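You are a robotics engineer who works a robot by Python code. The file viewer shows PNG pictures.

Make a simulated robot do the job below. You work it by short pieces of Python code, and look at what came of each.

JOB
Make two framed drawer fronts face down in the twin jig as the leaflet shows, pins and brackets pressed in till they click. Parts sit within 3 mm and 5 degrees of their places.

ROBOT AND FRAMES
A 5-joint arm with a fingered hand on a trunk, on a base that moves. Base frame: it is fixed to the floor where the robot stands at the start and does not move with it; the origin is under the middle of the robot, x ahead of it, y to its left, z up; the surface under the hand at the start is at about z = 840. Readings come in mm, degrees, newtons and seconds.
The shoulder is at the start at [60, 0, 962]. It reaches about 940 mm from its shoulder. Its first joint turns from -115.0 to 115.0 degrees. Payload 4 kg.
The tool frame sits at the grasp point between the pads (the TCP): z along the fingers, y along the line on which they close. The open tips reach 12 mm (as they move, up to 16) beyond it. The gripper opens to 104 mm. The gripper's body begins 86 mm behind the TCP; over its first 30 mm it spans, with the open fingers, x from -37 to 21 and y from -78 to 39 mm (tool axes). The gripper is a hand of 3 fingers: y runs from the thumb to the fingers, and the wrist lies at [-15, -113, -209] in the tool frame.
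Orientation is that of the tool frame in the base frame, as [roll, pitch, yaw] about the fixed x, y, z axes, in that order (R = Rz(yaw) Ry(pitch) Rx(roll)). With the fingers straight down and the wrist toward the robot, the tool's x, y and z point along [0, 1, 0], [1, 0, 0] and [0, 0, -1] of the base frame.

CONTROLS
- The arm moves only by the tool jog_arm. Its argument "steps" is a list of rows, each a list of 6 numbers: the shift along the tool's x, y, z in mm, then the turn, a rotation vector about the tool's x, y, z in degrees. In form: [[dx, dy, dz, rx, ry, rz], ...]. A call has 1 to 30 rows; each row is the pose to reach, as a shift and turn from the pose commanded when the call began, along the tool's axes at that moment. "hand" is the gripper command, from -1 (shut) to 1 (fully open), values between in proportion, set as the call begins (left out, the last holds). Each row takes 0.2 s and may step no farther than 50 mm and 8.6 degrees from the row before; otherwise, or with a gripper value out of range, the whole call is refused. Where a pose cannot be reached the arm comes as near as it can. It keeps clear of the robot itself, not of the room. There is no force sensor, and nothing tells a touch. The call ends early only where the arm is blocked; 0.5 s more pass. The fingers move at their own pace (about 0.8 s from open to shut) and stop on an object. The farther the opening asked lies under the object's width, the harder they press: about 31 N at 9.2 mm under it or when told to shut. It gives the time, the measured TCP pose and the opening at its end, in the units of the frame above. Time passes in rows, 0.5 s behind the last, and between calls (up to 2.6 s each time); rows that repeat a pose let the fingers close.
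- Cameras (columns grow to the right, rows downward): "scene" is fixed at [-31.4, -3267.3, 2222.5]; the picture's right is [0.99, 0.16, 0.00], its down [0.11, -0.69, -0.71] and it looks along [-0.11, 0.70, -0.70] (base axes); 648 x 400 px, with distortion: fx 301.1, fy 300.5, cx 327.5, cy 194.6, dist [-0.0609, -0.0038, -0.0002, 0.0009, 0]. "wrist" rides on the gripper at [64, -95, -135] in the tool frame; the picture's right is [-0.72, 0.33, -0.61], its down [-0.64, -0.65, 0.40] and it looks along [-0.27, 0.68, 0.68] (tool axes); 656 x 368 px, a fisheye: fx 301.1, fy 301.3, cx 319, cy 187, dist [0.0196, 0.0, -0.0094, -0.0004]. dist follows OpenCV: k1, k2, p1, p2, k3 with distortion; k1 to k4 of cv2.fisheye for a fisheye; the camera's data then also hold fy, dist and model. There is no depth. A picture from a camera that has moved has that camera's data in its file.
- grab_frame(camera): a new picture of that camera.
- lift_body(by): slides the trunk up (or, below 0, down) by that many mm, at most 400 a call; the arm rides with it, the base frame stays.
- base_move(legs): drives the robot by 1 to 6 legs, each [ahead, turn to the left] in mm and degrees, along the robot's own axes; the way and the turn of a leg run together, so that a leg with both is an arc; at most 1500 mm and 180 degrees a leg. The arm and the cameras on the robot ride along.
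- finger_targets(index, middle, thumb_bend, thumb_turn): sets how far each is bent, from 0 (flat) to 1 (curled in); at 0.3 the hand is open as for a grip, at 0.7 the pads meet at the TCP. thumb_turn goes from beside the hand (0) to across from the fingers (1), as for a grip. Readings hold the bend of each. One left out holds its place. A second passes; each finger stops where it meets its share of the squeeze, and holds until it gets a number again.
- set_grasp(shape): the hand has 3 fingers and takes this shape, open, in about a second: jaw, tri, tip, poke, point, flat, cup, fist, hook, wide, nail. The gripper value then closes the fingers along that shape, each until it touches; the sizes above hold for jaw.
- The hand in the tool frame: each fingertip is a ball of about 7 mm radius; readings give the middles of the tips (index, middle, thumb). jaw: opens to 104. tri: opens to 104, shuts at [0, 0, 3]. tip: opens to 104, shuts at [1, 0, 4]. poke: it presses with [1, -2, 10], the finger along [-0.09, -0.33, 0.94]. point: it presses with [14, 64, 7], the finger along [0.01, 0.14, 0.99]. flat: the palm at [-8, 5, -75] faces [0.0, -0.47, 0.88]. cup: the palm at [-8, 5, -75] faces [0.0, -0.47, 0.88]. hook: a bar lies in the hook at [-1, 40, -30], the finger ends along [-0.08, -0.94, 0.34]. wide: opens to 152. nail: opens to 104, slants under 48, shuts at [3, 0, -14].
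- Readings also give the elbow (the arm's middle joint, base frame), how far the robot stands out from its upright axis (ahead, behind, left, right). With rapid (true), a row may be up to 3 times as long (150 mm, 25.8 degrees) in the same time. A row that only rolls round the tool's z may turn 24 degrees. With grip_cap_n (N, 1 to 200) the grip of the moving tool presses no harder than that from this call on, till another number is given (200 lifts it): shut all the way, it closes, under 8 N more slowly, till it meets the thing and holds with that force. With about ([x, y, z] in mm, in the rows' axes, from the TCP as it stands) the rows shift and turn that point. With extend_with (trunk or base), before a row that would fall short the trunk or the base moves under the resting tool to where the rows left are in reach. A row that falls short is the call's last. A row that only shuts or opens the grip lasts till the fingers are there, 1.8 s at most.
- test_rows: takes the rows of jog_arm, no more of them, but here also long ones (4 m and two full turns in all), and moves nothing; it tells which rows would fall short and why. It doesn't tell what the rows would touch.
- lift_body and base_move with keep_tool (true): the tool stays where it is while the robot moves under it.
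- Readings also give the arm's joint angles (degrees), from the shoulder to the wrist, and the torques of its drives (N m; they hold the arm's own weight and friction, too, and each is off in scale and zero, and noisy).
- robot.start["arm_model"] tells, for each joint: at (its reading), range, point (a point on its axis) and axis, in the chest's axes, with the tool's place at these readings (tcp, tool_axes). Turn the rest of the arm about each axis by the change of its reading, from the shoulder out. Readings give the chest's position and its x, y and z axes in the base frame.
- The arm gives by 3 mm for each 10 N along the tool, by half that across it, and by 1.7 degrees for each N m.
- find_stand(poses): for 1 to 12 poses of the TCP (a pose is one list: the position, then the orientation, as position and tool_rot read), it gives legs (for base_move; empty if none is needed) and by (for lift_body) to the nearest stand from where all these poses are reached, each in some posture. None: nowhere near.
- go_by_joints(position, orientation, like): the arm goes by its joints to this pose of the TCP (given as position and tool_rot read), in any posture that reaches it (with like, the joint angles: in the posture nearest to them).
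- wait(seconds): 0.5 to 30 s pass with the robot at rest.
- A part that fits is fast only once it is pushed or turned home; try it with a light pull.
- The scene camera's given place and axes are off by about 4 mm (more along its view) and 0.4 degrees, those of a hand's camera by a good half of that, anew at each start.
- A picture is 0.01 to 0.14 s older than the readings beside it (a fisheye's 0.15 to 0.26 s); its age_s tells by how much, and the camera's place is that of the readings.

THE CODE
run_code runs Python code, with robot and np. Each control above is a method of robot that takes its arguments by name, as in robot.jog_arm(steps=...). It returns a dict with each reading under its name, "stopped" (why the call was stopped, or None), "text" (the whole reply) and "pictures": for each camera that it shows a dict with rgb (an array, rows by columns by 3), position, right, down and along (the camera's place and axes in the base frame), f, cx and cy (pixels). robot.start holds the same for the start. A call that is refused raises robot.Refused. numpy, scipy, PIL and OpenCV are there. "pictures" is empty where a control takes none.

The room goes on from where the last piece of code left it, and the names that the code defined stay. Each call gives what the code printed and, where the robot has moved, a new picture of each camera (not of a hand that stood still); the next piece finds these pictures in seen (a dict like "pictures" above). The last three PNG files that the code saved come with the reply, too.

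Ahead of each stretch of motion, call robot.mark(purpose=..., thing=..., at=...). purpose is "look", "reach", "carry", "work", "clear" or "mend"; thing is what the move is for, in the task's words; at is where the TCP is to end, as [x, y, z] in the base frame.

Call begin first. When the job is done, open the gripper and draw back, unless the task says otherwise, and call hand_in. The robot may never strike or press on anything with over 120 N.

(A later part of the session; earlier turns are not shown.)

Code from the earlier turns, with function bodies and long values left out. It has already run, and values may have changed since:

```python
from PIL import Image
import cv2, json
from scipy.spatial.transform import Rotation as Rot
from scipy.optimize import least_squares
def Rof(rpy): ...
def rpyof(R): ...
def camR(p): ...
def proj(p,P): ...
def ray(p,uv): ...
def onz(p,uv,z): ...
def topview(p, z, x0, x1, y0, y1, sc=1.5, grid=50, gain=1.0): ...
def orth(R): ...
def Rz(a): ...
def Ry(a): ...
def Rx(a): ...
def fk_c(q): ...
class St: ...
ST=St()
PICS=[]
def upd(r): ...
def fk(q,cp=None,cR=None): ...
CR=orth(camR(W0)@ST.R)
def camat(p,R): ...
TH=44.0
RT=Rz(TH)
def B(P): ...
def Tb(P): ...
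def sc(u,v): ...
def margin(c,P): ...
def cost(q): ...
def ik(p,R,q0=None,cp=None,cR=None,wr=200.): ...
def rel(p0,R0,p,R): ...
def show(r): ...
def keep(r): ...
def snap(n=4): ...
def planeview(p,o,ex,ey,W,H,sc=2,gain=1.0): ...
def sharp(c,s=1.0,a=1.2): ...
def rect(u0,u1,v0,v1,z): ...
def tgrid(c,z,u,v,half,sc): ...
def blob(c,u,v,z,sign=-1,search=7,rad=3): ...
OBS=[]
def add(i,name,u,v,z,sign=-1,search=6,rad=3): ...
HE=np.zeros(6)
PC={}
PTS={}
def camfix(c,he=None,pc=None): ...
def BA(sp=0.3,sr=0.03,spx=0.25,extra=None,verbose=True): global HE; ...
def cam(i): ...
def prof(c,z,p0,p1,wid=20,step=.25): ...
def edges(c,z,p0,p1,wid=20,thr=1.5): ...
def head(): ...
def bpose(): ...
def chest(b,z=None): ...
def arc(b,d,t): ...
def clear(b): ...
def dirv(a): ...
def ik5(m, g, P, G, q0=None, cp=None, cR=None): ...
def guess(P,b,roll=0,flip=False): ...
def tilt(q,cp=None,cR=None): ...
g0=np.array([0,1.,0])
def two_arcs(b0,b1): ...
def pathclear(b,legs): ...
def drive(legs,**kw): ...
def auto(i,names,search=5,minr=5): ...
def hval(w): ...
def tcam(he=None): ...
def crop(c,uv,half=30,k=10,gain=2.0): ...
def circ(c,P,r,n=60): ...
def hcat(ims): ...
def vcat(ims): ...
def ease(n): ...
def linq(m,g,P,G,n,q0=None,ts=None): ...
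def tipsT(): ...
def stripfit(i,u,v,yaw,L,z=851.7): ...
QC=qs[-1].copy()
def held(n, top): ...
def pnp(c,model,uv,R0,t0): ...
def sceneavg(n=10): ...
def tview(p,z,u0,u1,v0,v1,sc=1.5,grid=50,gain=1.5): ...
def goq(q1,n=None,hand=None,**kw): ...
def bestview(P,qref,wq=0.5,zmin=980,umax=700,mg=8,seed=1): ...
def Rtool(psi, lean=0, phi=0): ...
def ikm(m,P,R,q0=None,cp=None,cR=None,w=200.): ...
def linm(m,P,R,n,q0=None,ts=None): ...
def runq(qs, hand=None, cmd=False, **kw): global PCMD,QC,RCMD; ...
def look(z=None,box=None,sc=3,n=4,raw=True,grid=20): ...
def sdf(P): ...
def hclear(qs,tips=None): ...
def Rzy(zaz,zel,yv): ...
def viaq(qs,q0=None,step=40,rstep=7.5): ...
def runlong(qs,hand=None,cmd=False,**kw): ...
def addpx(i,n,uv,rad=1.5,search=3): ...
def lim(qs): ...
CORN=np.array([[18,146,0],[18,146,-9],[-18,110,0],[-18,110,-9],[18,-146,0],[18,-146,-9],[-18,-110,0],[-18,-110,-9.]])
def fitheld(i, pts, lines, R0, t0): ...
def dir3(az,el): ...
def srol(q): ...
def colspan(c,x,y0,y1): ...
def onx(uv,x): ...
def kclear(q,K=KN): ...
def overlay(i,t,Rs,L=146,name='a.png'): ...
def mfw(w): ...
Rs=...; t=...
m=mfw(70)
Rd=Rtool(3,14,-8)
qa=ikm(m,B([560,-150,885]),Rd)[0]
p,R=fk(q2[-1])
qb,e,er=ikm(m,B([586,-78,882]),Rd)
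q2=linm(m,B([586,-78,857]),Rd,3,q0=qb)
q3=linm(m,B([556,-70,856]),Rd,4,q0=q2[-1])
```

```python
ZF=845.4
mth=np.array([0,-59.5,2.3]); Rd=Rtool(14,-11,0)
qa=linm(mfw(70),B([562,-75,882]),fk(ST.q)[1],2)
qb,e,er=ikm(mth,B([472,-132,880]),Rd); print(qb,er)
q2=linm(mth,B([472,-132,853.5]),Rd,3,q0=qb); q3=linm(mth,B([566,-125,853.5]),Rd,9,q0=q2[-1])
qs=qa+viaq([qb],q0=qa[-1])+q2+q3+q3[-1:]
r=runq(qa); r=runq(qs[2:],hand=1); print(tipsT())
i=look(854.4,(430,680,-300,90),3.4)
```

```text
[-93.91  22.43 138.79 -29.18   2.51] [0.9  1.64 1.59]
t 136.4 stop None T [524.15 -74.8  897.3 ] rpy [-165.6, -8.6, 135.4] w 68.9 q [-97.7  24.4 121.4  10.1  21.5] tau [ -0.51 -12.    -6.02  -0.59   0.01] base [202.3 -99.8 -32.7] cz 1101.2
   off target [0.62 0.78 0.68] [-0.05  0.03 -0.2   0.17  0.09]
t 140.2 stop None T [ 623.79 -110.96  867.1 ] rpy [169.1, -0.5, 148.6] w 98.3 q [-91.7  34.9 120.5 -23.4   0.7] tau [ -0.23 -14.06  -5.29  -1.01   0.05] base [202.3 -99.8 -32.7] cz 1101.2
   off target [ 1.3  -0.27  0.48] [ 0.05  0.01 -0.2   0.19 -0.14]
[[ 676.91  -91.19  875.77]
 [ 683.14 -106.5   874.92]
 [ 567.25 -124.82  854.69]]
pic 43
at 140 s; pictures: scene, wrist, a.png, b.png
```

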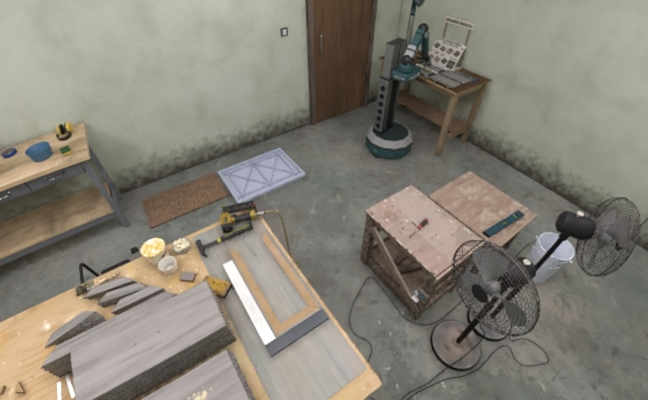

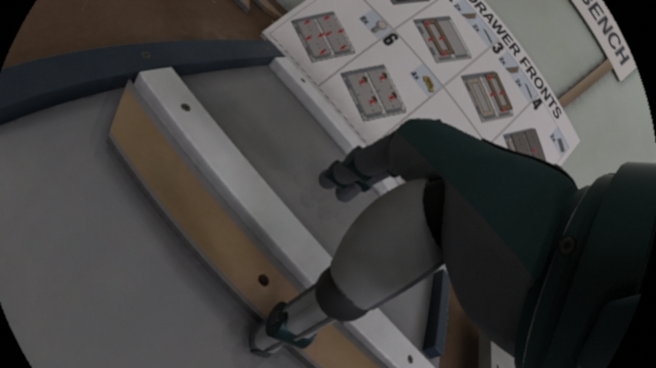

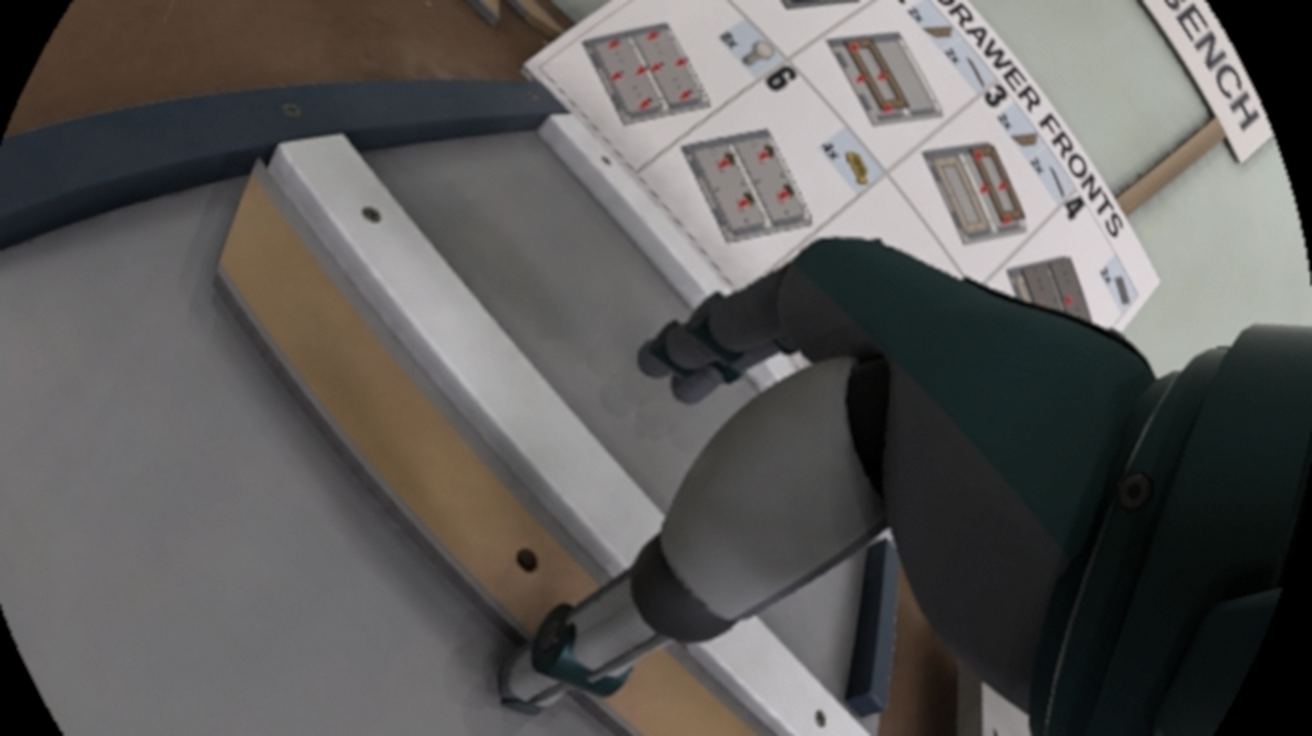

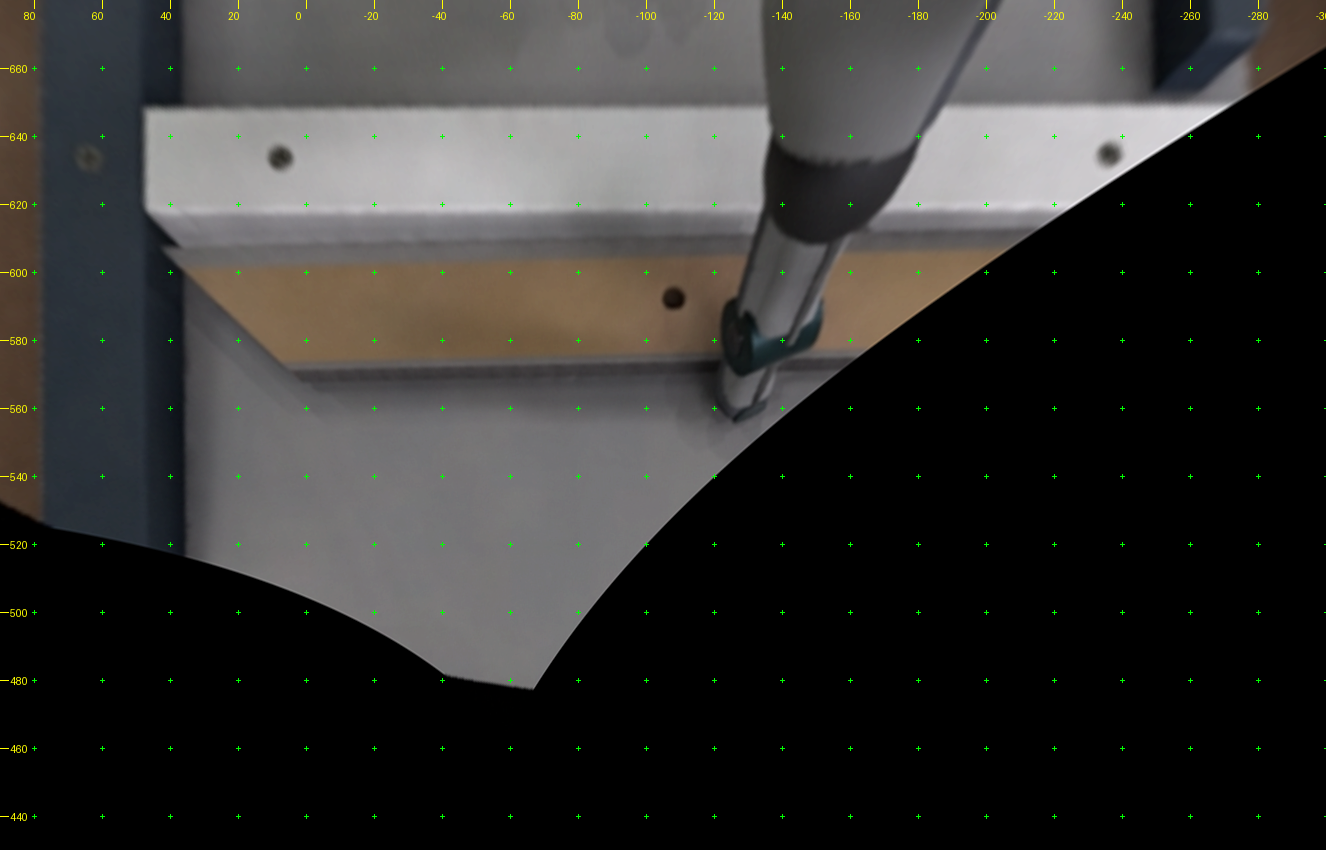

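```python
OBS[:]=[o for o in OBS if not(o[0]>=33 and o[1].startswith('pn'))]
def screw(i,n,P):
    c=cam(i); t=Tb(P); im,U,V,uv=tgrid(c,t[2],t[0],t[1],12,4)
    if uv.min()<0 or uv[...,0].max()>655 or uv[...,1].max()>367 or margin(c,P[None])[0]<-10: return
    g=im[...,0]-im[...,2]; d=cv2.GaussianBlur(g,(0,0),8)-cv2.GaussianBlur(g,(0,0),20); k=24
    a,b=np.unravel_index(d[k:-k,k:-k].argmax(),d[k:-k,k:-k].shape); a+=k;b+=k; I,J=np.mgrid[:len(U),:len(V)]
    w=np.maximum(d-.5*d[a,b],0)*(np.hypot(I-a,J-b)<20); uu=w.sum(1)@U/w.sum(); vv=w.sum(0)@V/w.sum()
    if d[a,b]<2: return
    OBS[:]=[o for o in OBS if not(o[0]==i and o[1]==n)]; OBS.append((i,n,proj(c,B([uu,vv,t[2]])),P)); print(i,n,np.array([uu,vv])-t[:2],round(float(d[a,b]),1),end=' | ')
PTS['sc1']=B([474,60.5,860.5]); PTS['sc2']=B([627,60.5,860.5]); PTS['sc3']=B([787,60.5,860.5])
for i in (3,4,5,6,8,14,38,40,42,43):
    for n in ('sc1','sc2','sc3'): screw(i,n,PTS[n])
print()
auto(39,['mL','mR','pfN']); auto(40,['mL','mR','pfL','pfb1','pfb2','pfN']); auto(42,['mL','sp2','sp3']); auto(43,['mL','mR','fL'])
auto(37,['mL','mR','fL','fR']); auto(21,['mR','pfL','pfb1','pfb2']); auto(22,['mR'])
from scipy.sparse import lil_matrix
INT=np.zeros(4)
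def camfix(c,he=None,pc=None,it=None):
    he=HE if he is None else he; it=INT if it is None else it
    M0=orth(camR(c)); p=np.array(c['position'],float)
    if pc is not None: p=p+pc[:3]; M0=M0@Rot.from_rotvec(np.radians(pc[3:])).as_matrix().T
    R=(CR.T@M0).T; M=(CR@Rot.from_rotvec(np.radians(he[3:])).as_matrix().T)@R.T
    d=dict(c); d.update(position=p+R@he[:3],right=M[0],down=M[1],along=M[2],f=c['f']+it[0],fy=c['fy']+it[0],cx=c['cx']+it[1],cy=c['cy']+it[2],dist=c['dist']+[it[3]*.01,0,0,0]); return d
def BA(sp=0.5,sr=0.05,spx=0.2,verbose=True,names_show=None):
    global HE,INT
    from collections import Counter
    cnt=Counter(o[1] for o in OBS); names=[n for n in cnt if cnt[n]>1]; ob=[o for o in OBS if o[1] in names]
    pis=sorted({o[0] for o in ob}); X0=np.array([PTS.get(n,next(o[3] for o in ob if o[1]==n)) for n in names]); NP=len(pis); o0=10+6*NP
    by={i:([names.index(o[1]) for o in ob if o[0]==i],np.array([o[2] for o in ob if o[0]==i])) for i in pis}
    def f(x):
        he=x[:6]; it=x[6:10]; pc=x[10:o0].reshape(-1,6); X=x[o0:].reshape(-1,3); r=[he[:3]/2,he[3:]/.25,it/[1,1,1,.3],(pc/([sp]*3+[sr]*3)).ravel()]
        for k,i in enumerate(pis): r.append(((proj(camfix(PICS[i],he,pc[k],it),X[by[i][0]])-by[i][1])/spx).ravel())
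        return np.concatenate(r)
    x0=np.r_[HE,INT,np.concatenate([PC.get(i,np.zeros(6)) for i in pis]),X0.ravel()]
    S=lil_matrix((len(f(x0)),len(x0)),dtype=int); S[np.arange(o0),np.arange(o0)]=1; row=o0
    for k,i in enumerate(pis):
        for j in by[i][0]: S[row:row+2,:10]=1; S[row:row+2,10+6*k:16+6*k]=1; S[row:row+2,o0+3*j:o0+3*j+3]=1; row+=2
    from scipy.optimize._numdiff import approx_derivative,group_columns
    G=group_columns(S); jac=lambda x: approx_derivative(f,x,sparsity=(S,G),abs_step=1e-4,method='2-point').toarray()
    r=least_squares(f,x0,jac,loss='soft_l1',f_scale=1.5,max_nfev=40)
    x=r.x; HE=x[:6]; INT=x[6:10]; pc=x[10:o0].reshape(-1,6); X=x[o0:].reshape(-1,3); sd=np.sqrt(np.diag(np.linalg.inv(r.jac.T@r.jac)))
    for k,i in enumerate(pis): PC[i]=pc[k]
    for k,n in enumerate(names): PTS[n]=X[k]
    print('HE',HE,'sd',sd[:6],'INT',INT,sd[6:10],'cost',r.cost,len(ob))
    if verbose:
        for k,i in enumerate(pis):
            e=proj(cam(i),X[by[i][0]])-by[i][1]; print(i,pc[k],'rms',np.sqrt((e**2).mean()).round(2),'max',np.abs(e).max().round(2))
    for k,n in enumerate(names):
        if names_show is None or n in names_show: print(n,Tb(X[k]),end=' ')
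BA()
```

```text
3 sc1 [ 1.9  -1.74] 5.9 | 3 sc2 [-0.36 -2.01] 5.8 | 3 sc3 [-0.18 -2.16] 4.5 | 4 sc2 [-0.51 -1.94] 6.4 | 5 sc1 [ 1.63 -2.42] 6.8 | 5 sc2 [-0.51 -1.82] 6.1 | 5 sc3 [ 0.14 -1.2 ] 4.6 | 6 sc2 [ 0.22 -2.25] 8.9 | 14 sc2 [-0.29 -1.91] 8.5 | 14 sc3 [ 0.15 -1.07] 4.9 | 38 sc2 [-1.52 -3.96] 5.8 | 38 sc3 [-3.19 -4.38] 3.3 | 40 sc2 [0.93 1.12] 7.2 | 40 sc3 [8.38 4.68] 2.3 | 42 sc1 [ 0.92 -1.83] 8.2 | 42 sc2 [-0.44 -0.85] 7.1 | 43 sc2 [-0.33 -3.68] 6.2 | 43 sc3 [ 0.76 -3.04] 3.1 | 
mL [-0.9  -0.08] 40.5 | mR [-1.32  0.84] 39.7 | pfN [0.08 2.87] 22.2 | 
mL [1.32 2.01] 39.1 | mR [ 0.63 -1.77] 40.7 | pfL [ 3.95 -4.52] 24.6 | pfb1 [ 3.7  -5.33] 25.8 | pfb2 [ 3.41 -5.67] 24.1 | pfN [ 1.12 -3.49] 21.1 | 
mL [0.01 0.69] 31.3 | sp2 [-1.1   0.14] 19.9 | sp3 [-1.09 -0.08] 17.5 | 
mL [ 0.09 -2.09] 32.8 | fL [ 1.72 -1.51] 20.6 | 
mL [ 1.24 -1.  ] 34.3 | fL [ 3.19 -0.28] 24.2 | fR [ 4.5  -2.07] 29.7 | 
mR [-0.36 -0.55] 33.3 | pfL [-0.01 -0.4 ] 23.7 | pfb1 [-0.07 -0.72] 24.6 | pfb2 [ 0.09 -0.72] 23.5 | 
mR [-1.62 -2.32] 41.0 | 
HE [ 0.49  0.33 -0.32  0.02  0.03 -0.  ] sd [0.3  0.43 0.45 0.09 0.08 0.08] INT [-0.13 -0.51 -0.85  0.03] [0.41 0.6  0.5  0.08] cost 197.24123528341906 186
0 [-0.16 -0.18 -0.08  0.02  0.04  0.01] rms 0.09 max 0.19
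2 [ 0.92 -0.37  0.64 -0.03 -0.06  0.02] rms 0.12 max 0.27
3 [-0.29 -0.71  1.76  0.05 -0.23  0.05] rms 0.14 max 0.44
4 [-0.04 -0.12  0.2   0.02 -0.01  0.07] rms 0.12 max 0.49
5 [ 1.23  0.12 -0.29 -0.06 -0.02 -0.05] rms 0.1 max 0.31
6 [-0.3   0.85 -0.96  0.01  0.01 -0.14] rms 0.15 max 0.48
8 [-1.23 -0.84 -0.02 -0.    0.01  0.01] rms 0.07 max 0.14
14 [ 1.03  0.17 -0.42 -0.01  0.01 -0.01] rms 0.12 max 0.26
15 [-0.35  1.09 -0.14  0.02  0.01  0.08] rms 0.09 max 0.21
17 [-1.13 -0.81  2.05 -0.21 -0.22  0.68] rms 0.24 max 0.87
18 [-0.4   0.44  0.    0.01  0.01  0.  ] rms 0.06 max 0.12
19 [ 0.17  0.01 -0.6  -0.    0.02  0.04] rms 0.09 max 0.19
20 [ 0.59 -0.16 -0.38  0.02  0.04 -0.06] rms 0.12 max 0.28
21 [ 0.1   0.17  0.09  0.   -0.01  0.03] rms 0.06 max 0.13
22 [-0.08  2.2   0.16  0.02 -0.    0.02] rms 0.07 max 0.07
25 [-0.11 -1.39  2.76 -0.02 -0.01  0.01] rms 0.14 max 0.23
26 [ 0.12 -0.91 -0.24 -0.02 -0.   -0.01] rms 0.06 max 0.08
27 [ 0.23 -0.27  0.23 -0.01 -0.02 -0.01] rms 0.21 max 0.42
32 [ 0.13  0.17 -0.91  0.01  0.03 -0.02] rms 0.08 max 0.19
33 [-0.1   0.39  0.06  0.01 -0.    0.02] rms 0.04 max 0.08
37 [-0.76  0.33 -0.4  -0.    0.1   0.01] rms 0.11 max 0.25
38 [-0.46 -0.58  0.53  0.25 -0.02 -0.06] rms 0.16 max 0.33
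39 [ 0.86 -0.36  0.83 -0.   -0.02 -0.03] rms 0.15 max 0.26
40 [ 0.36  0.49 -2.67 -0.13  0.03 -0.02] rms 0.44 max 1.07
42 [ 0.92  0.09 -0.4  -0.01  0.01 -0.08] rms 0.08 max 0.16
43 [-1.    1.26  0.19  0.01  0.03  0.02] rms 0.08 max 0.11
pfL [ 691.47 -354.79  879.55] pfb1 [ 691.52 -393.82  879.47] pfb2 [ 691.47 -425.67  879.5 ] pfb3 [ 691.46 -542.75  879.67] pfb4 [ 691.43 -574.35  879.62] pfR [ 691.86 -613.11  879.81] pfF [ 746.04 -483.41  880.07] pfN [ 637.24 -484.73  879.09] pnL [ 501.9  -355.43  879.27] mR [ 626.99 -225.31  861.8 ] sp1 [ 510.53 -295.68  842.14] fR [ 802.53 -224.93  861.65] fL [802.68   5.33 861.14] mL [626.51   5.05 860.92] L1 [660.68 137.02 849.78] sp2 [468.36 125.71 841.12] sp3 [442.41 105.62 841.07] L2 [688.59 322.91 849.87] L4 [885.76 306.33 850.04] S1 [519.2  246.81 849.78] S2 [734.68 237.08 849.87] S3 [951.74 214.28 849.22] sp5 [623.4 216.3 840.7] sp6 [721.87 273.   840.87] sp7 [721.18 194.03 840.71] sp8 [571.    83.15 841.42] sp9 [501.2  183.92 840.71] pnb1 [ 501.84 -394.6   879.18] pnb2 [ 501.93 -426.29  879.45] pnb3 [ 502.69 -543.46  879.69] pnF [ 557.22 -484.64  879.47] pnN [ 447.62 -484.89  879.84] L1b [ 564.58 -308.74  849.82] L1c [ 545.57 -320.77  851.32] sc1 [475.42  57.6  861.34] sc2 [626.16  58.05 861.2 ] sc3 [786.8   58.56 861.15]
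at 140 s; pictures: none, as the robot has not moved
```

```python
ZB=861.3
def ed(i,z,p0,p1,w=16,thr=2.0):
    k=0 if p0[1]==p1[1] else 1
    print(i,'z',z,'at',p0[1-k],[(p[k],g) for p,g in edges(cam(i),z,p0,p1,w,thr)])
print('middle bar top edges')
for i in (3,14,39,40,42,43):
    for v in (-20,-190): 
        if margin(cam(i),B([[627,v,ZB]]))[0]>0: ed(i,ZB,(595,v),(655,v))
print('far bar');
for i in (3,14,37,38):
    for v in (-20,-190): ed(i,ZB,(765,v),(830,v))
print('left fence')
for i in (3,14,40,42,43): ed(i,ZB,(520,20),(520,85),thr=1.2); ed(i,ZB,(700,20),(700,85),thr=1.2)
print('right blocks')
for i in (17,18,19,25,26): ed(i,ZB,(540,-235),(540,-280)); 
for i in (15,25,26): ed(i,ZB,(700,-235),(700,-280))
print('near blocks')
for i in (18,19,21,22): ed(i,ZB,(440,-195),(480,-195))
ed(42,ZB,(440,-15),(480,-15))
```

```text
middle bar top edges
3 z 861.3 at -20 [(600.0, -3.5), (605.2, -2.5), (608.8, 14.9), (640.5, -25.6), (644.2, 2.7), (649.8, 5.4)]
3 z 861.3 at -190 [(597.2, -2.5), (605.5, -3.8), (609.8, 16.9), (641.5, -27.5), (645.0, 4.5), (649.8, 4.9)]
14 z 861.3 at -20 [(601.0, -5.0), (603.8, 22.2), (610.5, 12.5), (613.2, -6.9), (640.2, -28.2), (643.5, 4.0)]
14 z 861.3 at -190 [(601.0, -3.7), (604.2, 17.6), (611.0, 9.6), (614.0, -4.6), (640.8, -22.9), (644.8, 3.4)]
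39 z 861.3 at -20 [(599.5, -3.2), (606.5, -7.6), (609.2, 28.9), (611.2, -5.1), (616.8, 11.8), (640.2, -43.8), (647.0, 6.8)]
39 z 861.3 at -190 [(607.5, -3.4), (609.8, 17.2), (612.2, 20.6), (614.0, -3.6), (641.0, -38.0), (643.2, 5.0)]
40 z 861.3 at -20 [(596.0, -5.0), (606.0, 24.0), (611.0, 18.9), (640.5, -29.7), (643.2, 4.2), (649.0, 2.0)]
40 z 861.3 at -190 [(604.0, -4.0), (606.5, 15.2), (611.5, 19.7), (613.8, -3.5), (640.8, -32.2), (644.0, 5.3)]
42 z 861.3 at -20 [(598.2, -3.5), (601.2, 7.6), (610.8, 12.4), (640.0, -17.2)]
43 z 861.3 at -20 [(596.5, 1.8), (602.8, 6.9), (610.5, 15.3), (613.2, -2.8), (640.0, -22.6)]
far bar
3 z 861.3 at -20 [(772.2, -2.8), (778.8, 9.4), (786.2, 6.2), (813.8, -23.4), (829.0, 11.3)]
3 z 861.3 at -190 [(779.0, 11.0), (786.8, 6.3), (790.2, -2.7), (815.0, -22.2), (825.2, 17.3), (827.8, 19.5), (829.2, -11.9)]
14 z 861.3 at -20 [(770.2, 7.5), (785.5, 5.9), (813.5, -11.5), (821.5, 6.7), (829.0, -2.2)]
14 z 861.3 at -190 [(771.0, 8.3), (786.0, 4.9), (805.5, -11.6)]
37 z 861.3 at -20 [(769.0, 8.1), (785.5, 6.3), (814.2, -9.8), (821.0, 7.8)]
37 z 861.3 at -190 [(770.2, 7.0), (786.5, 6.1), (813.2, -7.6), (819.2, 3.4)]
38 z 861.3 at -20 [(766.8, 6.3), (784.8, 5.2), (813.0, -10.1), (818.8, 6.3), (826.8, -2.4)]
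38 z 861.3 at -190 [(767.2, 7.7), (785.5, 5.8), (813.0, -3.2), (823.0, -3.0), (828.0, 4.1)]
left fence
3 z 861.3 at 520 [(36.5, -10.5), (40.5, 2.6), (72.8, -1.3)]
3 z 861.3 at 700 [(36.2, -9.0), (40.5, 1.8), (72.8, -1.3)]
14 z 861.3 at 520 [(32.0, -2.7), (35.0, -6.9), (42.5, -8.6), (72.2, -8.2), (74.5, 2.4)]
14 z 861.3 at 700 [(32.0, -2.5), (38.5, -1.9), (43.2, -10.8), (73.5, -6.0), (82.0, 1.5)]
40 z 861.3 at 520 [(30.2, -15.1), (33.2, 2.1), (40.0, 4.2), (69.2, 2.4)]
40 z 861.3 at 700 [(33.5, -11.8), (36.8, 2.0), (44.0, 1.7), (73.0, 0.5)]
42 z 861.3 at 520 [(29.0, -2.0), (38.0, -15.3), (43.0, 3.4), (71.8, 1.6)]
42 z 861.3 at 700 [(29.5, -2.0), (38.5, -9.8), (43.5, -1.5), (68.2, -3.9), (73.2, -5.0)]
43 z 861.3 at 520 [(24.5, -4.8), (31.0, -14.2), (41.8, 2.3), (73.5, -1.4)]
43 z 861.3 at 700 [(32.2, -9.8), (43.8, 3.0), (71.8, 2.0)]
right blocks
17 z 861.3 at 540 [(-239.5, -4.0), (-247.5, -5.8), (-251.0, -10.3), (-254.8, 8.0), (-269.5, 14.9), (-274.2, 4.0), (-279.2, -8.8)]
18 z 861.3 at 540 [(-238.5, -3.0), (-246.2, -4.0), (-249.8, -7.5), (-254.2, 6.1), (-268.8, 12.7), (-273.2, 2.1), (-278.8, -27.9)]
19 z 861.3 at 540 [(-238.5, -3.3), (-246.2, -4.9), (-250.0, -9.6), (-254.5, 7.4), (-269.0, 13.3), (-275.0, 2.2), (-279.0, -22.6)]
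25 z 861.3 at 540 [(-238.0, -4.7), (-247.2, -6.6), (-252.2, -9.8), (-254.8, 15.8), (-269.5, 12.1), (-275.5, 3.5)]
26 z 861.3 at 540 [(-237.2, -4.7), (-247.8, -6.7), (-252.2, -9.3), (-255.2, 11.0), (-269.8, 15.2), (-275.0, 3.3)]
15 z 861.3 at 700 [(-246.2, -4.4), (-268.8, 10.4)]
25 z 861.3 at 700 [(-236.0, -3.8), (-246.5, -6.7), (-252.0, -4.8), (-254.5, 5.6), (-268.8, 13.1), (-274.5, 3.1)]
26 z 861.3 at 700 [(-237.0, -4.8), (-246.8, -6.9), (-255.0, 4.0), (-269.0, 9.7), (-275.2, 3.0)]
near blocks
18 z 861.3 at -195 [(446.0, 18.8), (447.8, -6.0), (450.8, -9.5), (464.2, -3.3), (472.5, 6.8), (477.0, 6.6)]
19 z 861.3 at -195 [(447.0, 18.0), (451.5, -11.8), (464.2, -3.7), (465.8, 3.3), (469.5, 5.0), (476.8, 4.5)]
21 z 861.3 at -195 [(449.5, 13.5), (451.5, -14.1), (464.2, -7.4), (469.8, 5.2), (476.2, 8.3)]
22 z 861.3 at -195 [(447.5, 19.8), (451.5, -12.0), (463.5, -5.7), (469.5, 4.3), (474.8, 7.1)]
42 z 861.3 at -15 [(446.2, 18.0), (447.8, -4.7), (450.0, -8.3), (462.5, -2.9), (466.8, 3.6), (472.5, 5.4)]
at 140 s; pictures: none, as the robot has not moved
```

```python
ZS=854.5
print(blob(cam(43),592,-108,ZS)[1]); ed(43,ZS,(555,-10),(620,-10),10); ed(43,ZS,(555,-190),(620,-190),6)
Rd=fk(ST.q)[1]
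q1=linm(mth,B([560,-115,854]),Rd,1); q2=linm(mth,B([559,-92,853.5]),Rd,2,q0=q1[-1]); q3=linm(mth,B([569.5,-90,853.5]),Rd,3,q0=q2[-1]); q4=linm(mth,B([550,-85,900]),Rd,3,q0=q3[-1])
r=runq(q1+q2+q3+q3[-1:]+q4+q4[-1:]); print(tipsT())
i=look(); auto(i,['mL','mR','fL']); screw(i,'sc2',PTS['sc2'])
def loc(i,sp=0.8,sr=0.06):
    ob=[o for o in OBS if o[0]==i and o[1] in PTS]; X=np.array([PTS[o[1]] for o in ob]); uv=np.array([o[2] for o in ob])
    r=least_squares(lambda x:np.r_[x/([sp]*3+[sr]*3),((proj(camfix(PICS[i],HE,x),X)-uv)/.2).ravel()],np.zeros(6),loss='soft_l1',f_scale=1.5)
    PC[i]=r.x; print('loc',r.x,'res',np.abs(r.fun[6:]*.2).max().round(2),len(ob))
loc(i); tview(cam(i),ZS,430,680,-300,90,3.4,grid=20).save('b.png')
print(blob(cam(i),592,-106,ZS)[1])
```

```text
[ 591.75 -106.61]
43 z 854.5 at -10 [(564.5, -4.0), (567.5, -5.0), (571.2, 12.1), (573.8, 2.0), (602.0, 2.0), (608.8, 6.5), (617.0, 14.5)]
43 z 854.5 at -190 [(595.5, 16.9), (606.0, -4.4), (612.2, 11.1), (617.8, 19.1)]
t 142.6 stop None T [605.75 -70.05 912.  ] rpy [169.2, -2.9, 150.8] w 96.6 q [-96.1  27.9 122.1 -18.    4. ] tau [ -0.9  -12.82  -5.78  -0.93   0.1 ] base [202.3 -99.8 -32.7] cz 1101.2
   off target [-0.99 -0.86 -1.07] [ 0.06  0.04  0.3  -0.44 -0.05]
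[[657.64 -48.41 920.65]
 [664.44 -63.43 919.1 ]
 [549.31 -85.64 900.32]]
pic 44
mL [ 0.01 -0.26] 37.1 | fL [0.62 0.02] 23.6 | 
44 sc2 [ 0.02 -0.26] 7.7 | loc [-0.14  0.26 -0.05 -0.01  0.02 -0.02] res 0.16 3
[ 597.4  -102.32]
at 144 s; pictures: scene, wrist, a.png, b.png
```

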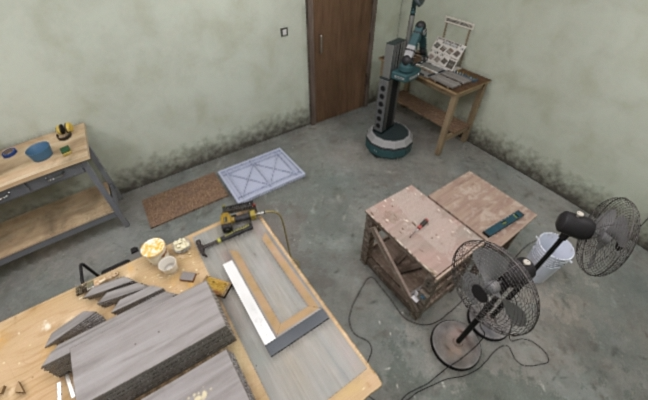

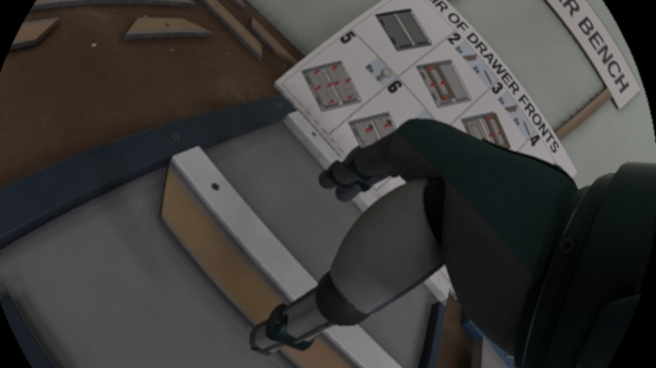

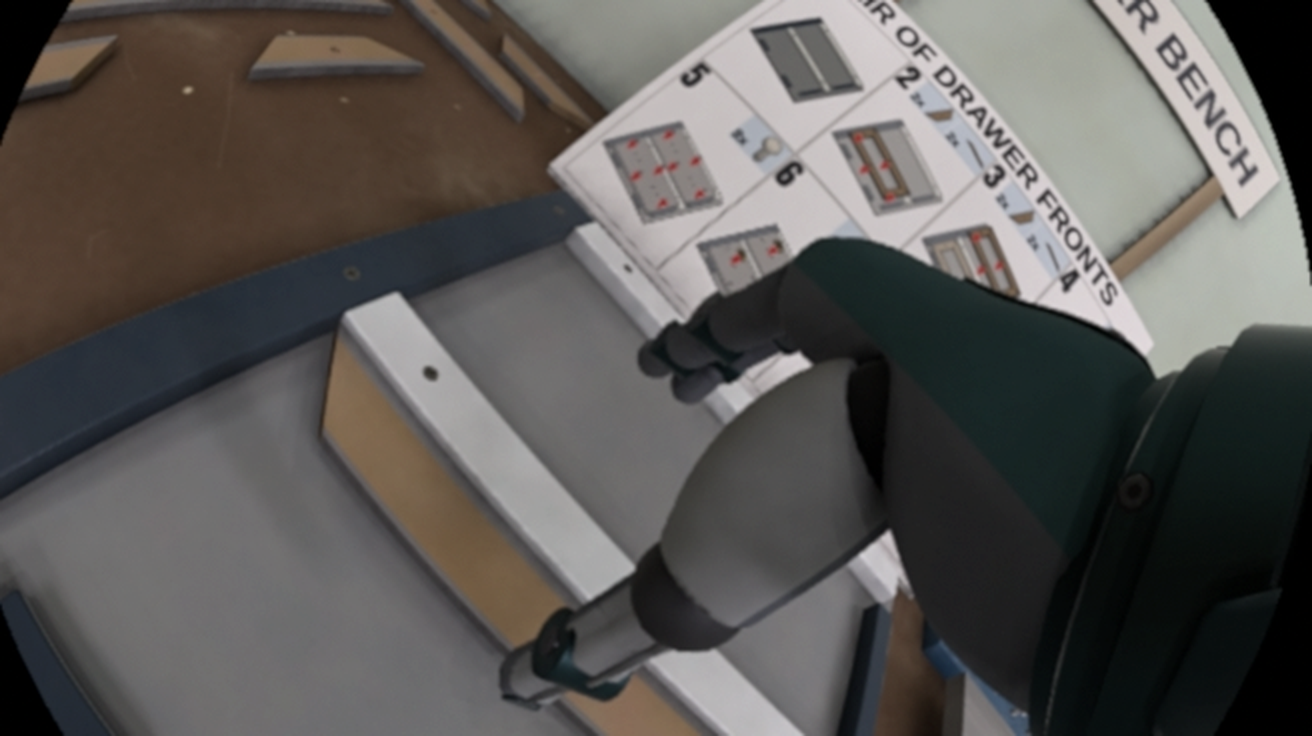

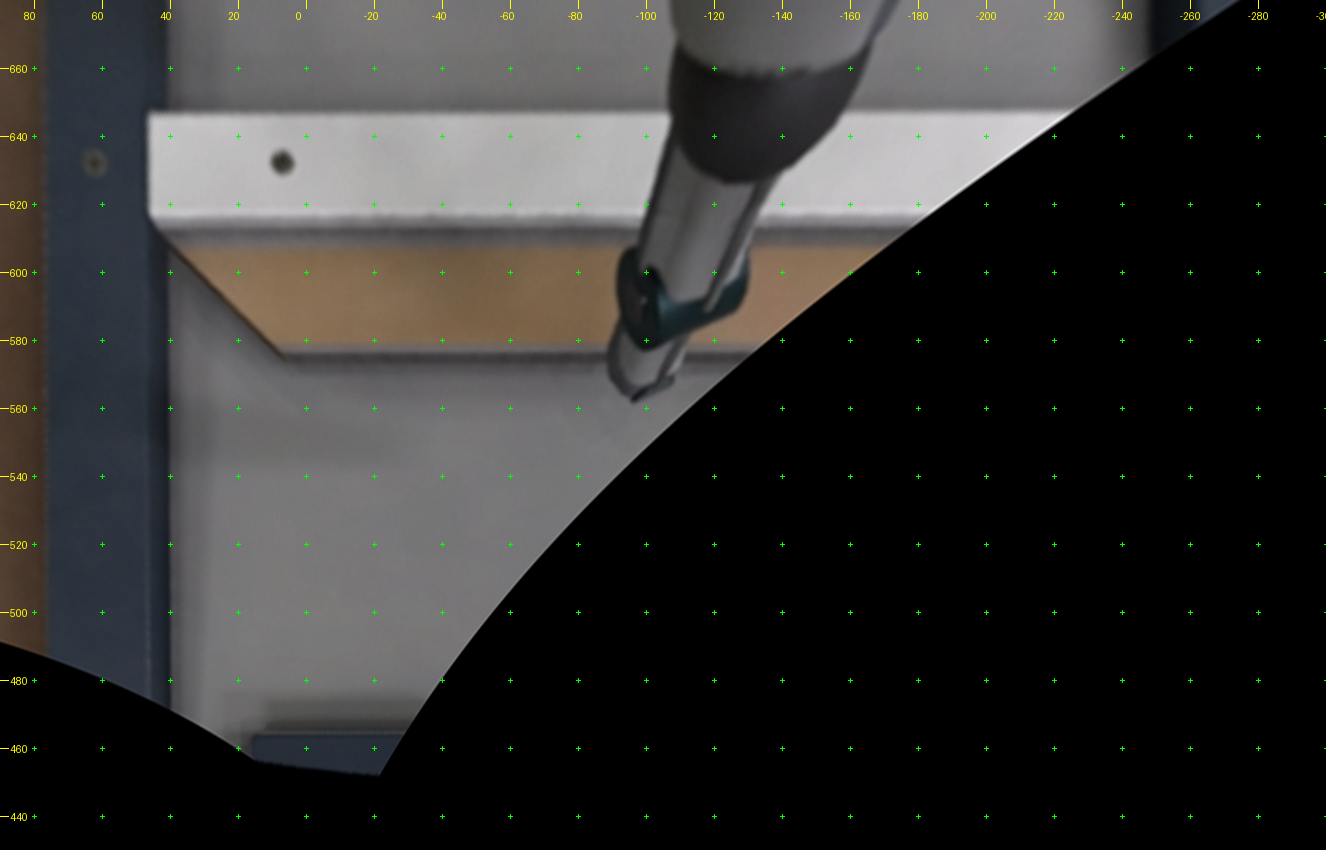

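```python
robot.mark(purpose='reach',thing='long strip, near side of the near bay',at=[float(x) for x in B([885.8,306.3,835])])
legs=two_arcs(bpose(),np.array([125,350,-82.])); print(legs)
r=drive(legs)
r=upd(robot.set_grasp(shape='nail'))
mn=np.array([1,0,-15.])
P=B([885.8,306.3,900]); q,e=ik5(mn,g0,P,dirv(0),guess(P,bpose())); print(q,e,tilt(q))
qs=viaq([q]); print(hclear(qs))
r=runq(qs+qs[-1:],hand=hval(47)); print(ST.tips,tipsT())
i=look(849.8,(760,1040,120,480),3.2)
```

```text
[[-285.9824756994646, -34.217217716023136], [-285.9824756994646, 28.85364089784369]]
t 148.4 stop None T [668.05 440.87 913.  ] rpy [169.1, -3.0, 145.3] w 96.6 q [-96.1  27.9 122.1 -18.    4. ] tau [ -1.4  -13.14  -5.41  -1.06   0.1 ] base [-147.7  340.3  -38.2] cz 1102.0
planned [125. 350. -82.] got [127.96 347.14 -82.12] clear 21.922405142295474
[-82.12  59.65  60.58  22.76  -0.01] 6.8430215442114e-12 0.010528767117205722
[(51, 10), (48, 10), (46, 10), (44, 10), (42, 10), (39, 10), (37, 10), (34, 8)]
t 151.8 stop None T [885.35 304.56 884.8 ] rpy [-179.7, 0.1, 134.1] w 48.3 q [-82.1  59.8  60.2  23.2  -0.2] tau [ -0.43 -21.56  -7.57  -0.85   0.01] base [-147.7  340.3  -38.2] cz 1101.3
   off target [ 0.33 -0.24 -0.08] [ 0.02  0.15 -0.38  0.44 -0.19]
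[[  0.8  30.1 -13.7]
 [ -8.8  -3.8 -47.6]
 [  1.  -30.8 -13.9]] [[916.28 305.95 898.51]
 [882.54 296.35 932.56]
 [855.39 306.01 898.94]]
pic 45
at 152 s; pictures: scene, wrist, a.png, b.png
```

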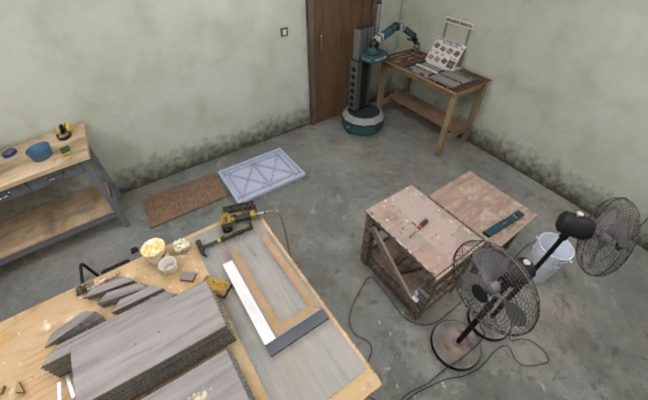

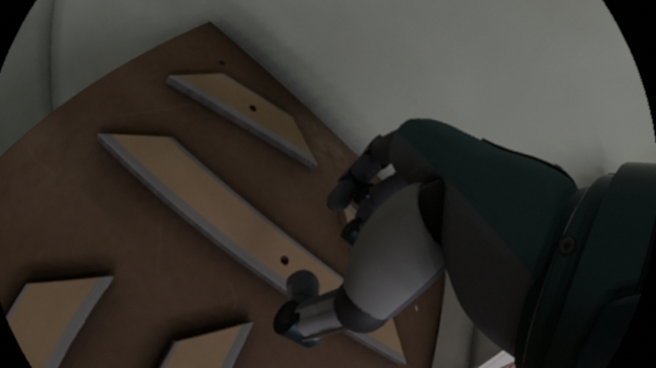

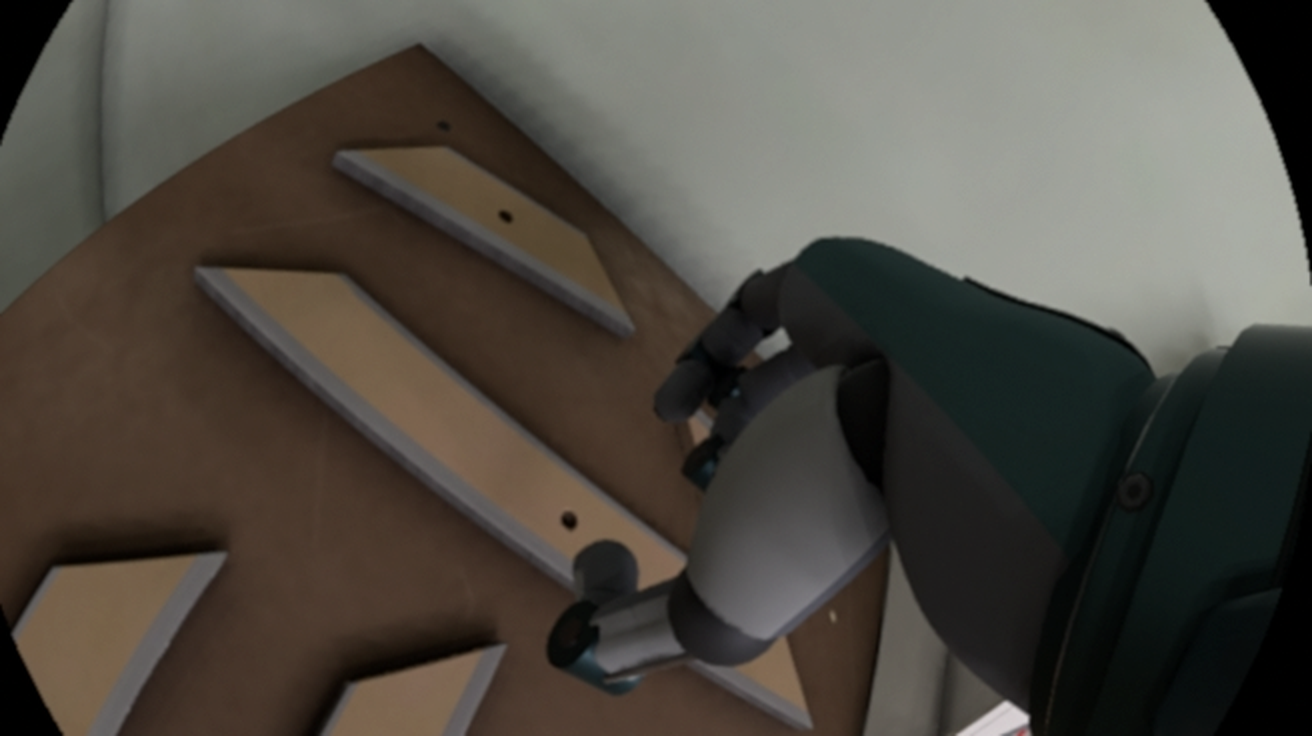

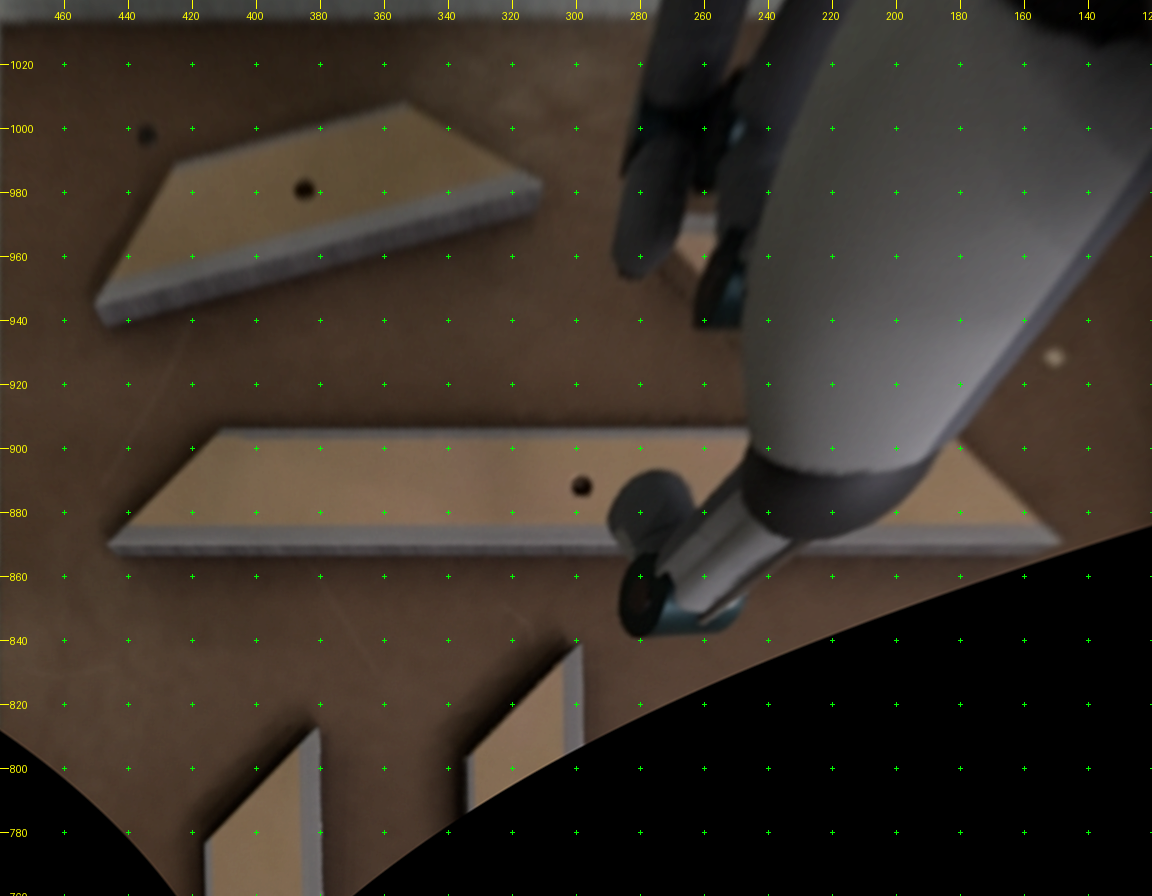

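```python
print(blob(cam(45),888,298,849.8)[1],blob(cam(45),981,385,849.8)[1],PICS[45]['age_s'])
r=upd(robot.wait(seconds=0.5)); show(r)
i=look(raw=False); print(blob(cam(i),888,300,849.8,search=10)[1],blob(cam(i),981,388,849.8,search=10)[1],PICS[i]['age_s'])
print(onz(cam(4),[o for o in OBS if o[1]=='S4'][0][2],849.8)@RT)
```

```text
[887.64 297.93] [980.6  384.81] 0.221
t 152.3 stop None T [885.  304.2 884.9] rpy [-179.8, 0.1, 134.1] w 48.3 q [-82.1  59.7  60.6  22.8  -0.2] tau [ -0.6  -21.56  -7.56  -0.91   0.05] base [-147.7  340.2  -38.2] cz 1101.3
pic 46
[883.89 304.2 ] [977.13 390.91] 0.196
[[979.   393.08 849.8 ]]
at 152 s; pictures: scene, wrist
```

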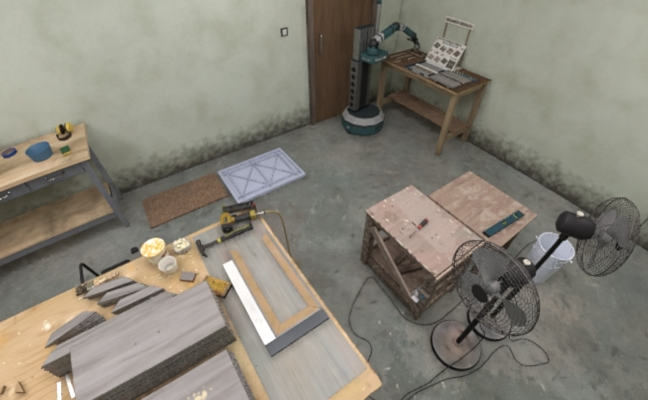

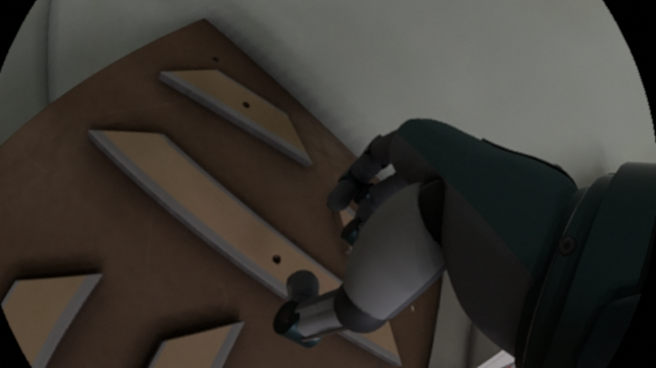

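```python
def look(z=None,box=None,sc=3,n=4,raw=True,grid=20,settle=True):
    if settle: upd(robot.wait(seconds=0.5))
    c=snap(n)
    if raw: Image.fromarray(np.clip(c['rgb']*1.5,0,255).astype(np.uint8)).resize((1312,736),Image.LANCZOS).save('a.png')
    if z: tview(cam(len(PICS)-1),z,*box,sc,grid=grid).save('b.png')
    return len(PICS)-1
ed(46,849.8,(868.5,430),(868.5,465),2); ed(46,849.8,(868.5,170),(868.5,140),2); stripfit(46,883.9,304.2,180,100,849.8)
mn=np.array([1,0,-14.])
qs=linq(mn,g0,B([884,304.3,848]),dirv(0),6)
r=runq(qs); print(tipsT()); i=look(raw=False); A=crop(PICS[i],(320,250),70,9,2.5)[0]
r=runq([QC],cmd=True,hand=-1,grip_cap_n=5); print(tipsT(),ST.tips)
i=look(raw=False); print(ST.w,ST.tips,ST.tau); hcat([A,crop(PICS[i],(320,250),70,9,2.5)[0]]).resize((1400,700)).save('b.png')
```

```text
46 z 849.8 at 868.5 [(450.2, -11.1), (454.0, 2.6)]
46 z 849.8 at 868.5 [(158.0, -7.9), (142.0, -5.5)]
-100 [(-21.5, -2.5), (-18.5, 15.0), (-15.3, 5.5), (11.7, -3.1), (16.0, 1.9), (18.0, -12.9), (21.0, -12.1), (23.5, 2.1)]
-50.0 [(-23.5, -2.2), (-18.5, 16.5), (-15.3, 4.7), (11.5, -3.3), (18.0, -12.9), (20.7, -11.2)]
50.0 [(-22.0, -2.5), (-18.5, 18.1), (-6.7, -7.2), (3.5, 3.2), (17.7, 4.2), (29.7, -4.4)]
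100 [(-8.3, -12.2), (5.3, 6.1), (11.3, -1.7), (17.7, -11.2), (20.7, -9.3)]
t 154.0 stop None T [884.25 302.99 835.3 ] rpy [-179.8, 0.2, 134.0] w 45.2 q [-81.9  64.5  59.6  19.   -0.3] tau [ -1.05 -19.    -6.08  -0.46   0.07] base [-147.7  340.2  -38.2] cz 1101.3
   off target [ 1.35 -1.02  2.45] [ 0.06  0.11 -0.68  0.68 -0.09]
[[915.47 303.09 850.1 ]
 [881.63 293.59 884.09]
 [854.68 302.59 851.01]]
pic 47
t 155.8 stop None T [885.45 303.08 835.4 ] rpy [-179.9, 0.2, 134.1] w 33.1 q [-81.9  64.5  60.   18.6  -0.3] tau [ -0.6  -21.87  -7.34  -0.84   0.08] base [-147.7  340.3  -38.2] cz 1101.3
   off target [ 0.24 -0.82  0.14] [ 0.06  0.11 -0.28  0.28 -0.09]
[[906.74 304.93 848.39]
 [880.01 292.94 885.78]
 [859.34 302.62 850.19]] [[  2.5  22.4 -14.4]
 [ -9.6  -4.4 -51.7]
 [  0.2 -25.  -16.1]]
pic 48
32.0 [[  2.5  22.5 -14.1]
 [ -9.1  -3.2 -55.5]
 [  1.  -24.  -14. ]] [ -0.31 -21.    -7.57  -0.83   0.03]
at 156 s; pictures: scene, wrist, b.png
```

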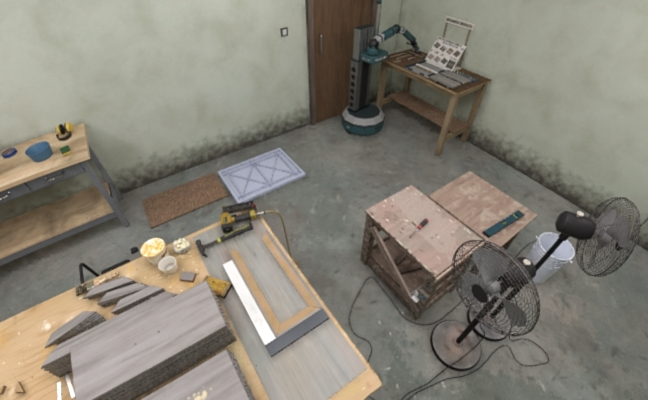

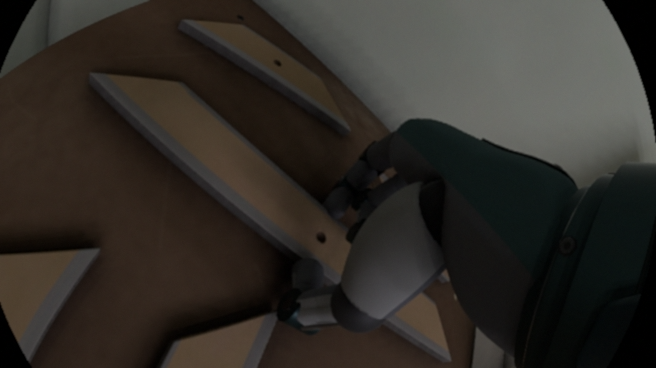

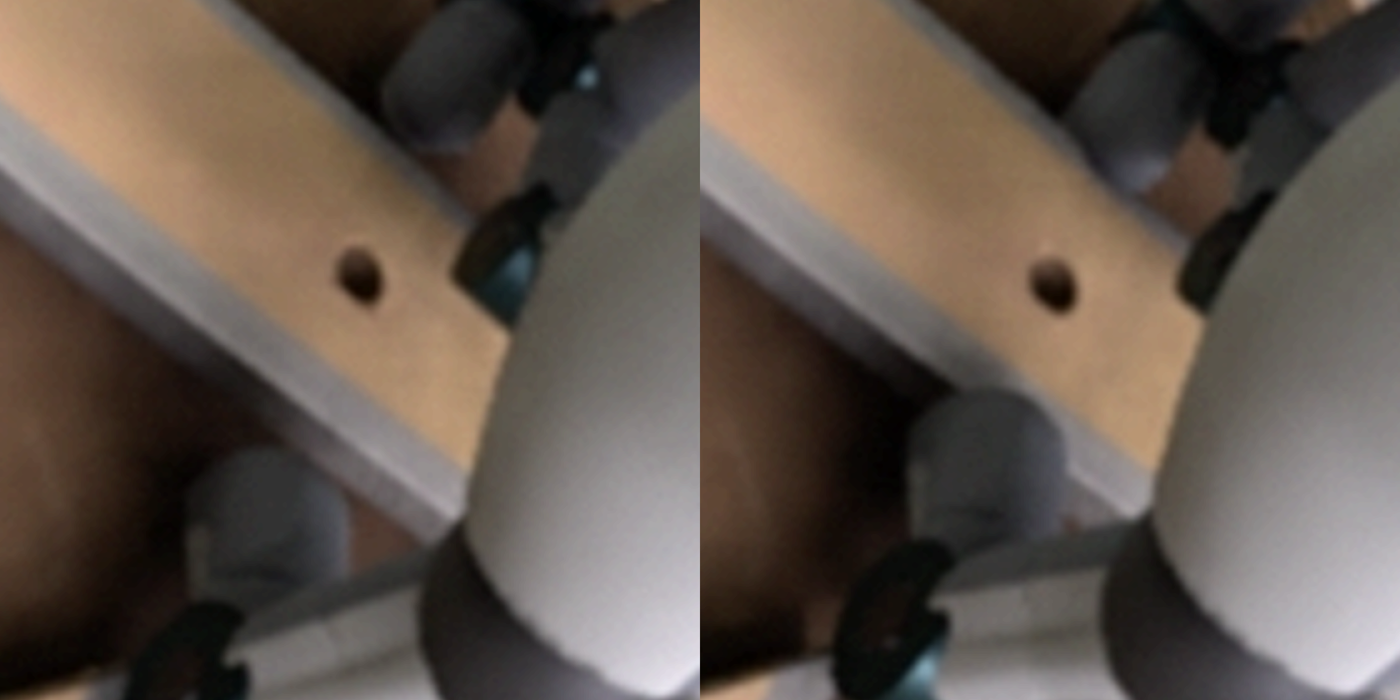

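```python
robot.mark(purpose='carry',thing='long strip, near side of the near bay',at=[float(x) for x in B([484,-104,842])])
qs=linq(mn,g0,B([884,304.3,872]),dirv(0),3,q0=QC,ts=[1/3,2/3,1])
r=runq(qs,cmd=True); i=look(raw=False); print(ST.w,ST.tips)
upd(robot.wait(seconds=2.5)); j=look(raw=False); print(ST.w,ST.tips)
hcat([Image.fromarray(np.clip(PICS[k]['rgb']*1.8,0,255).astype(np.uint8)) for k in (i,j)]).save('a.png')
hcat([crop(PICS[k],(320,250),70,5,2.5)[0] for k in (i,j)]).save('b.png')
```

```text
t 157.3 stop None T [883.75 302.77 857.9 ] rpy [-179.9, 0.2, 134.1] w 31.3 q [-81.9  61.8  60.9  20.3  -0.3] tau [ -0.3  -21.83  -7.73  -0.82   0.04] base [-147.7  340.2  -38.2] cz 1101.3
   off target [ 0.18 -0.85  1.33] [ 0.06 -0.11 -0.02  0.14 -0.1 ]
pic 49
31.3 [[  2.3  22.3 -13.4]
 [-10.4  -3.  -56.8]
 [  1.  -24.  -14. ]]
pic 50
30.2 [[  1.5  21.7 -12.8]
 [-10.4  -3.  -56.8]
 [  2.3 -23.3 -14.8]]
at 161 s; pictures: scene, wrist, a.png, b.png
```

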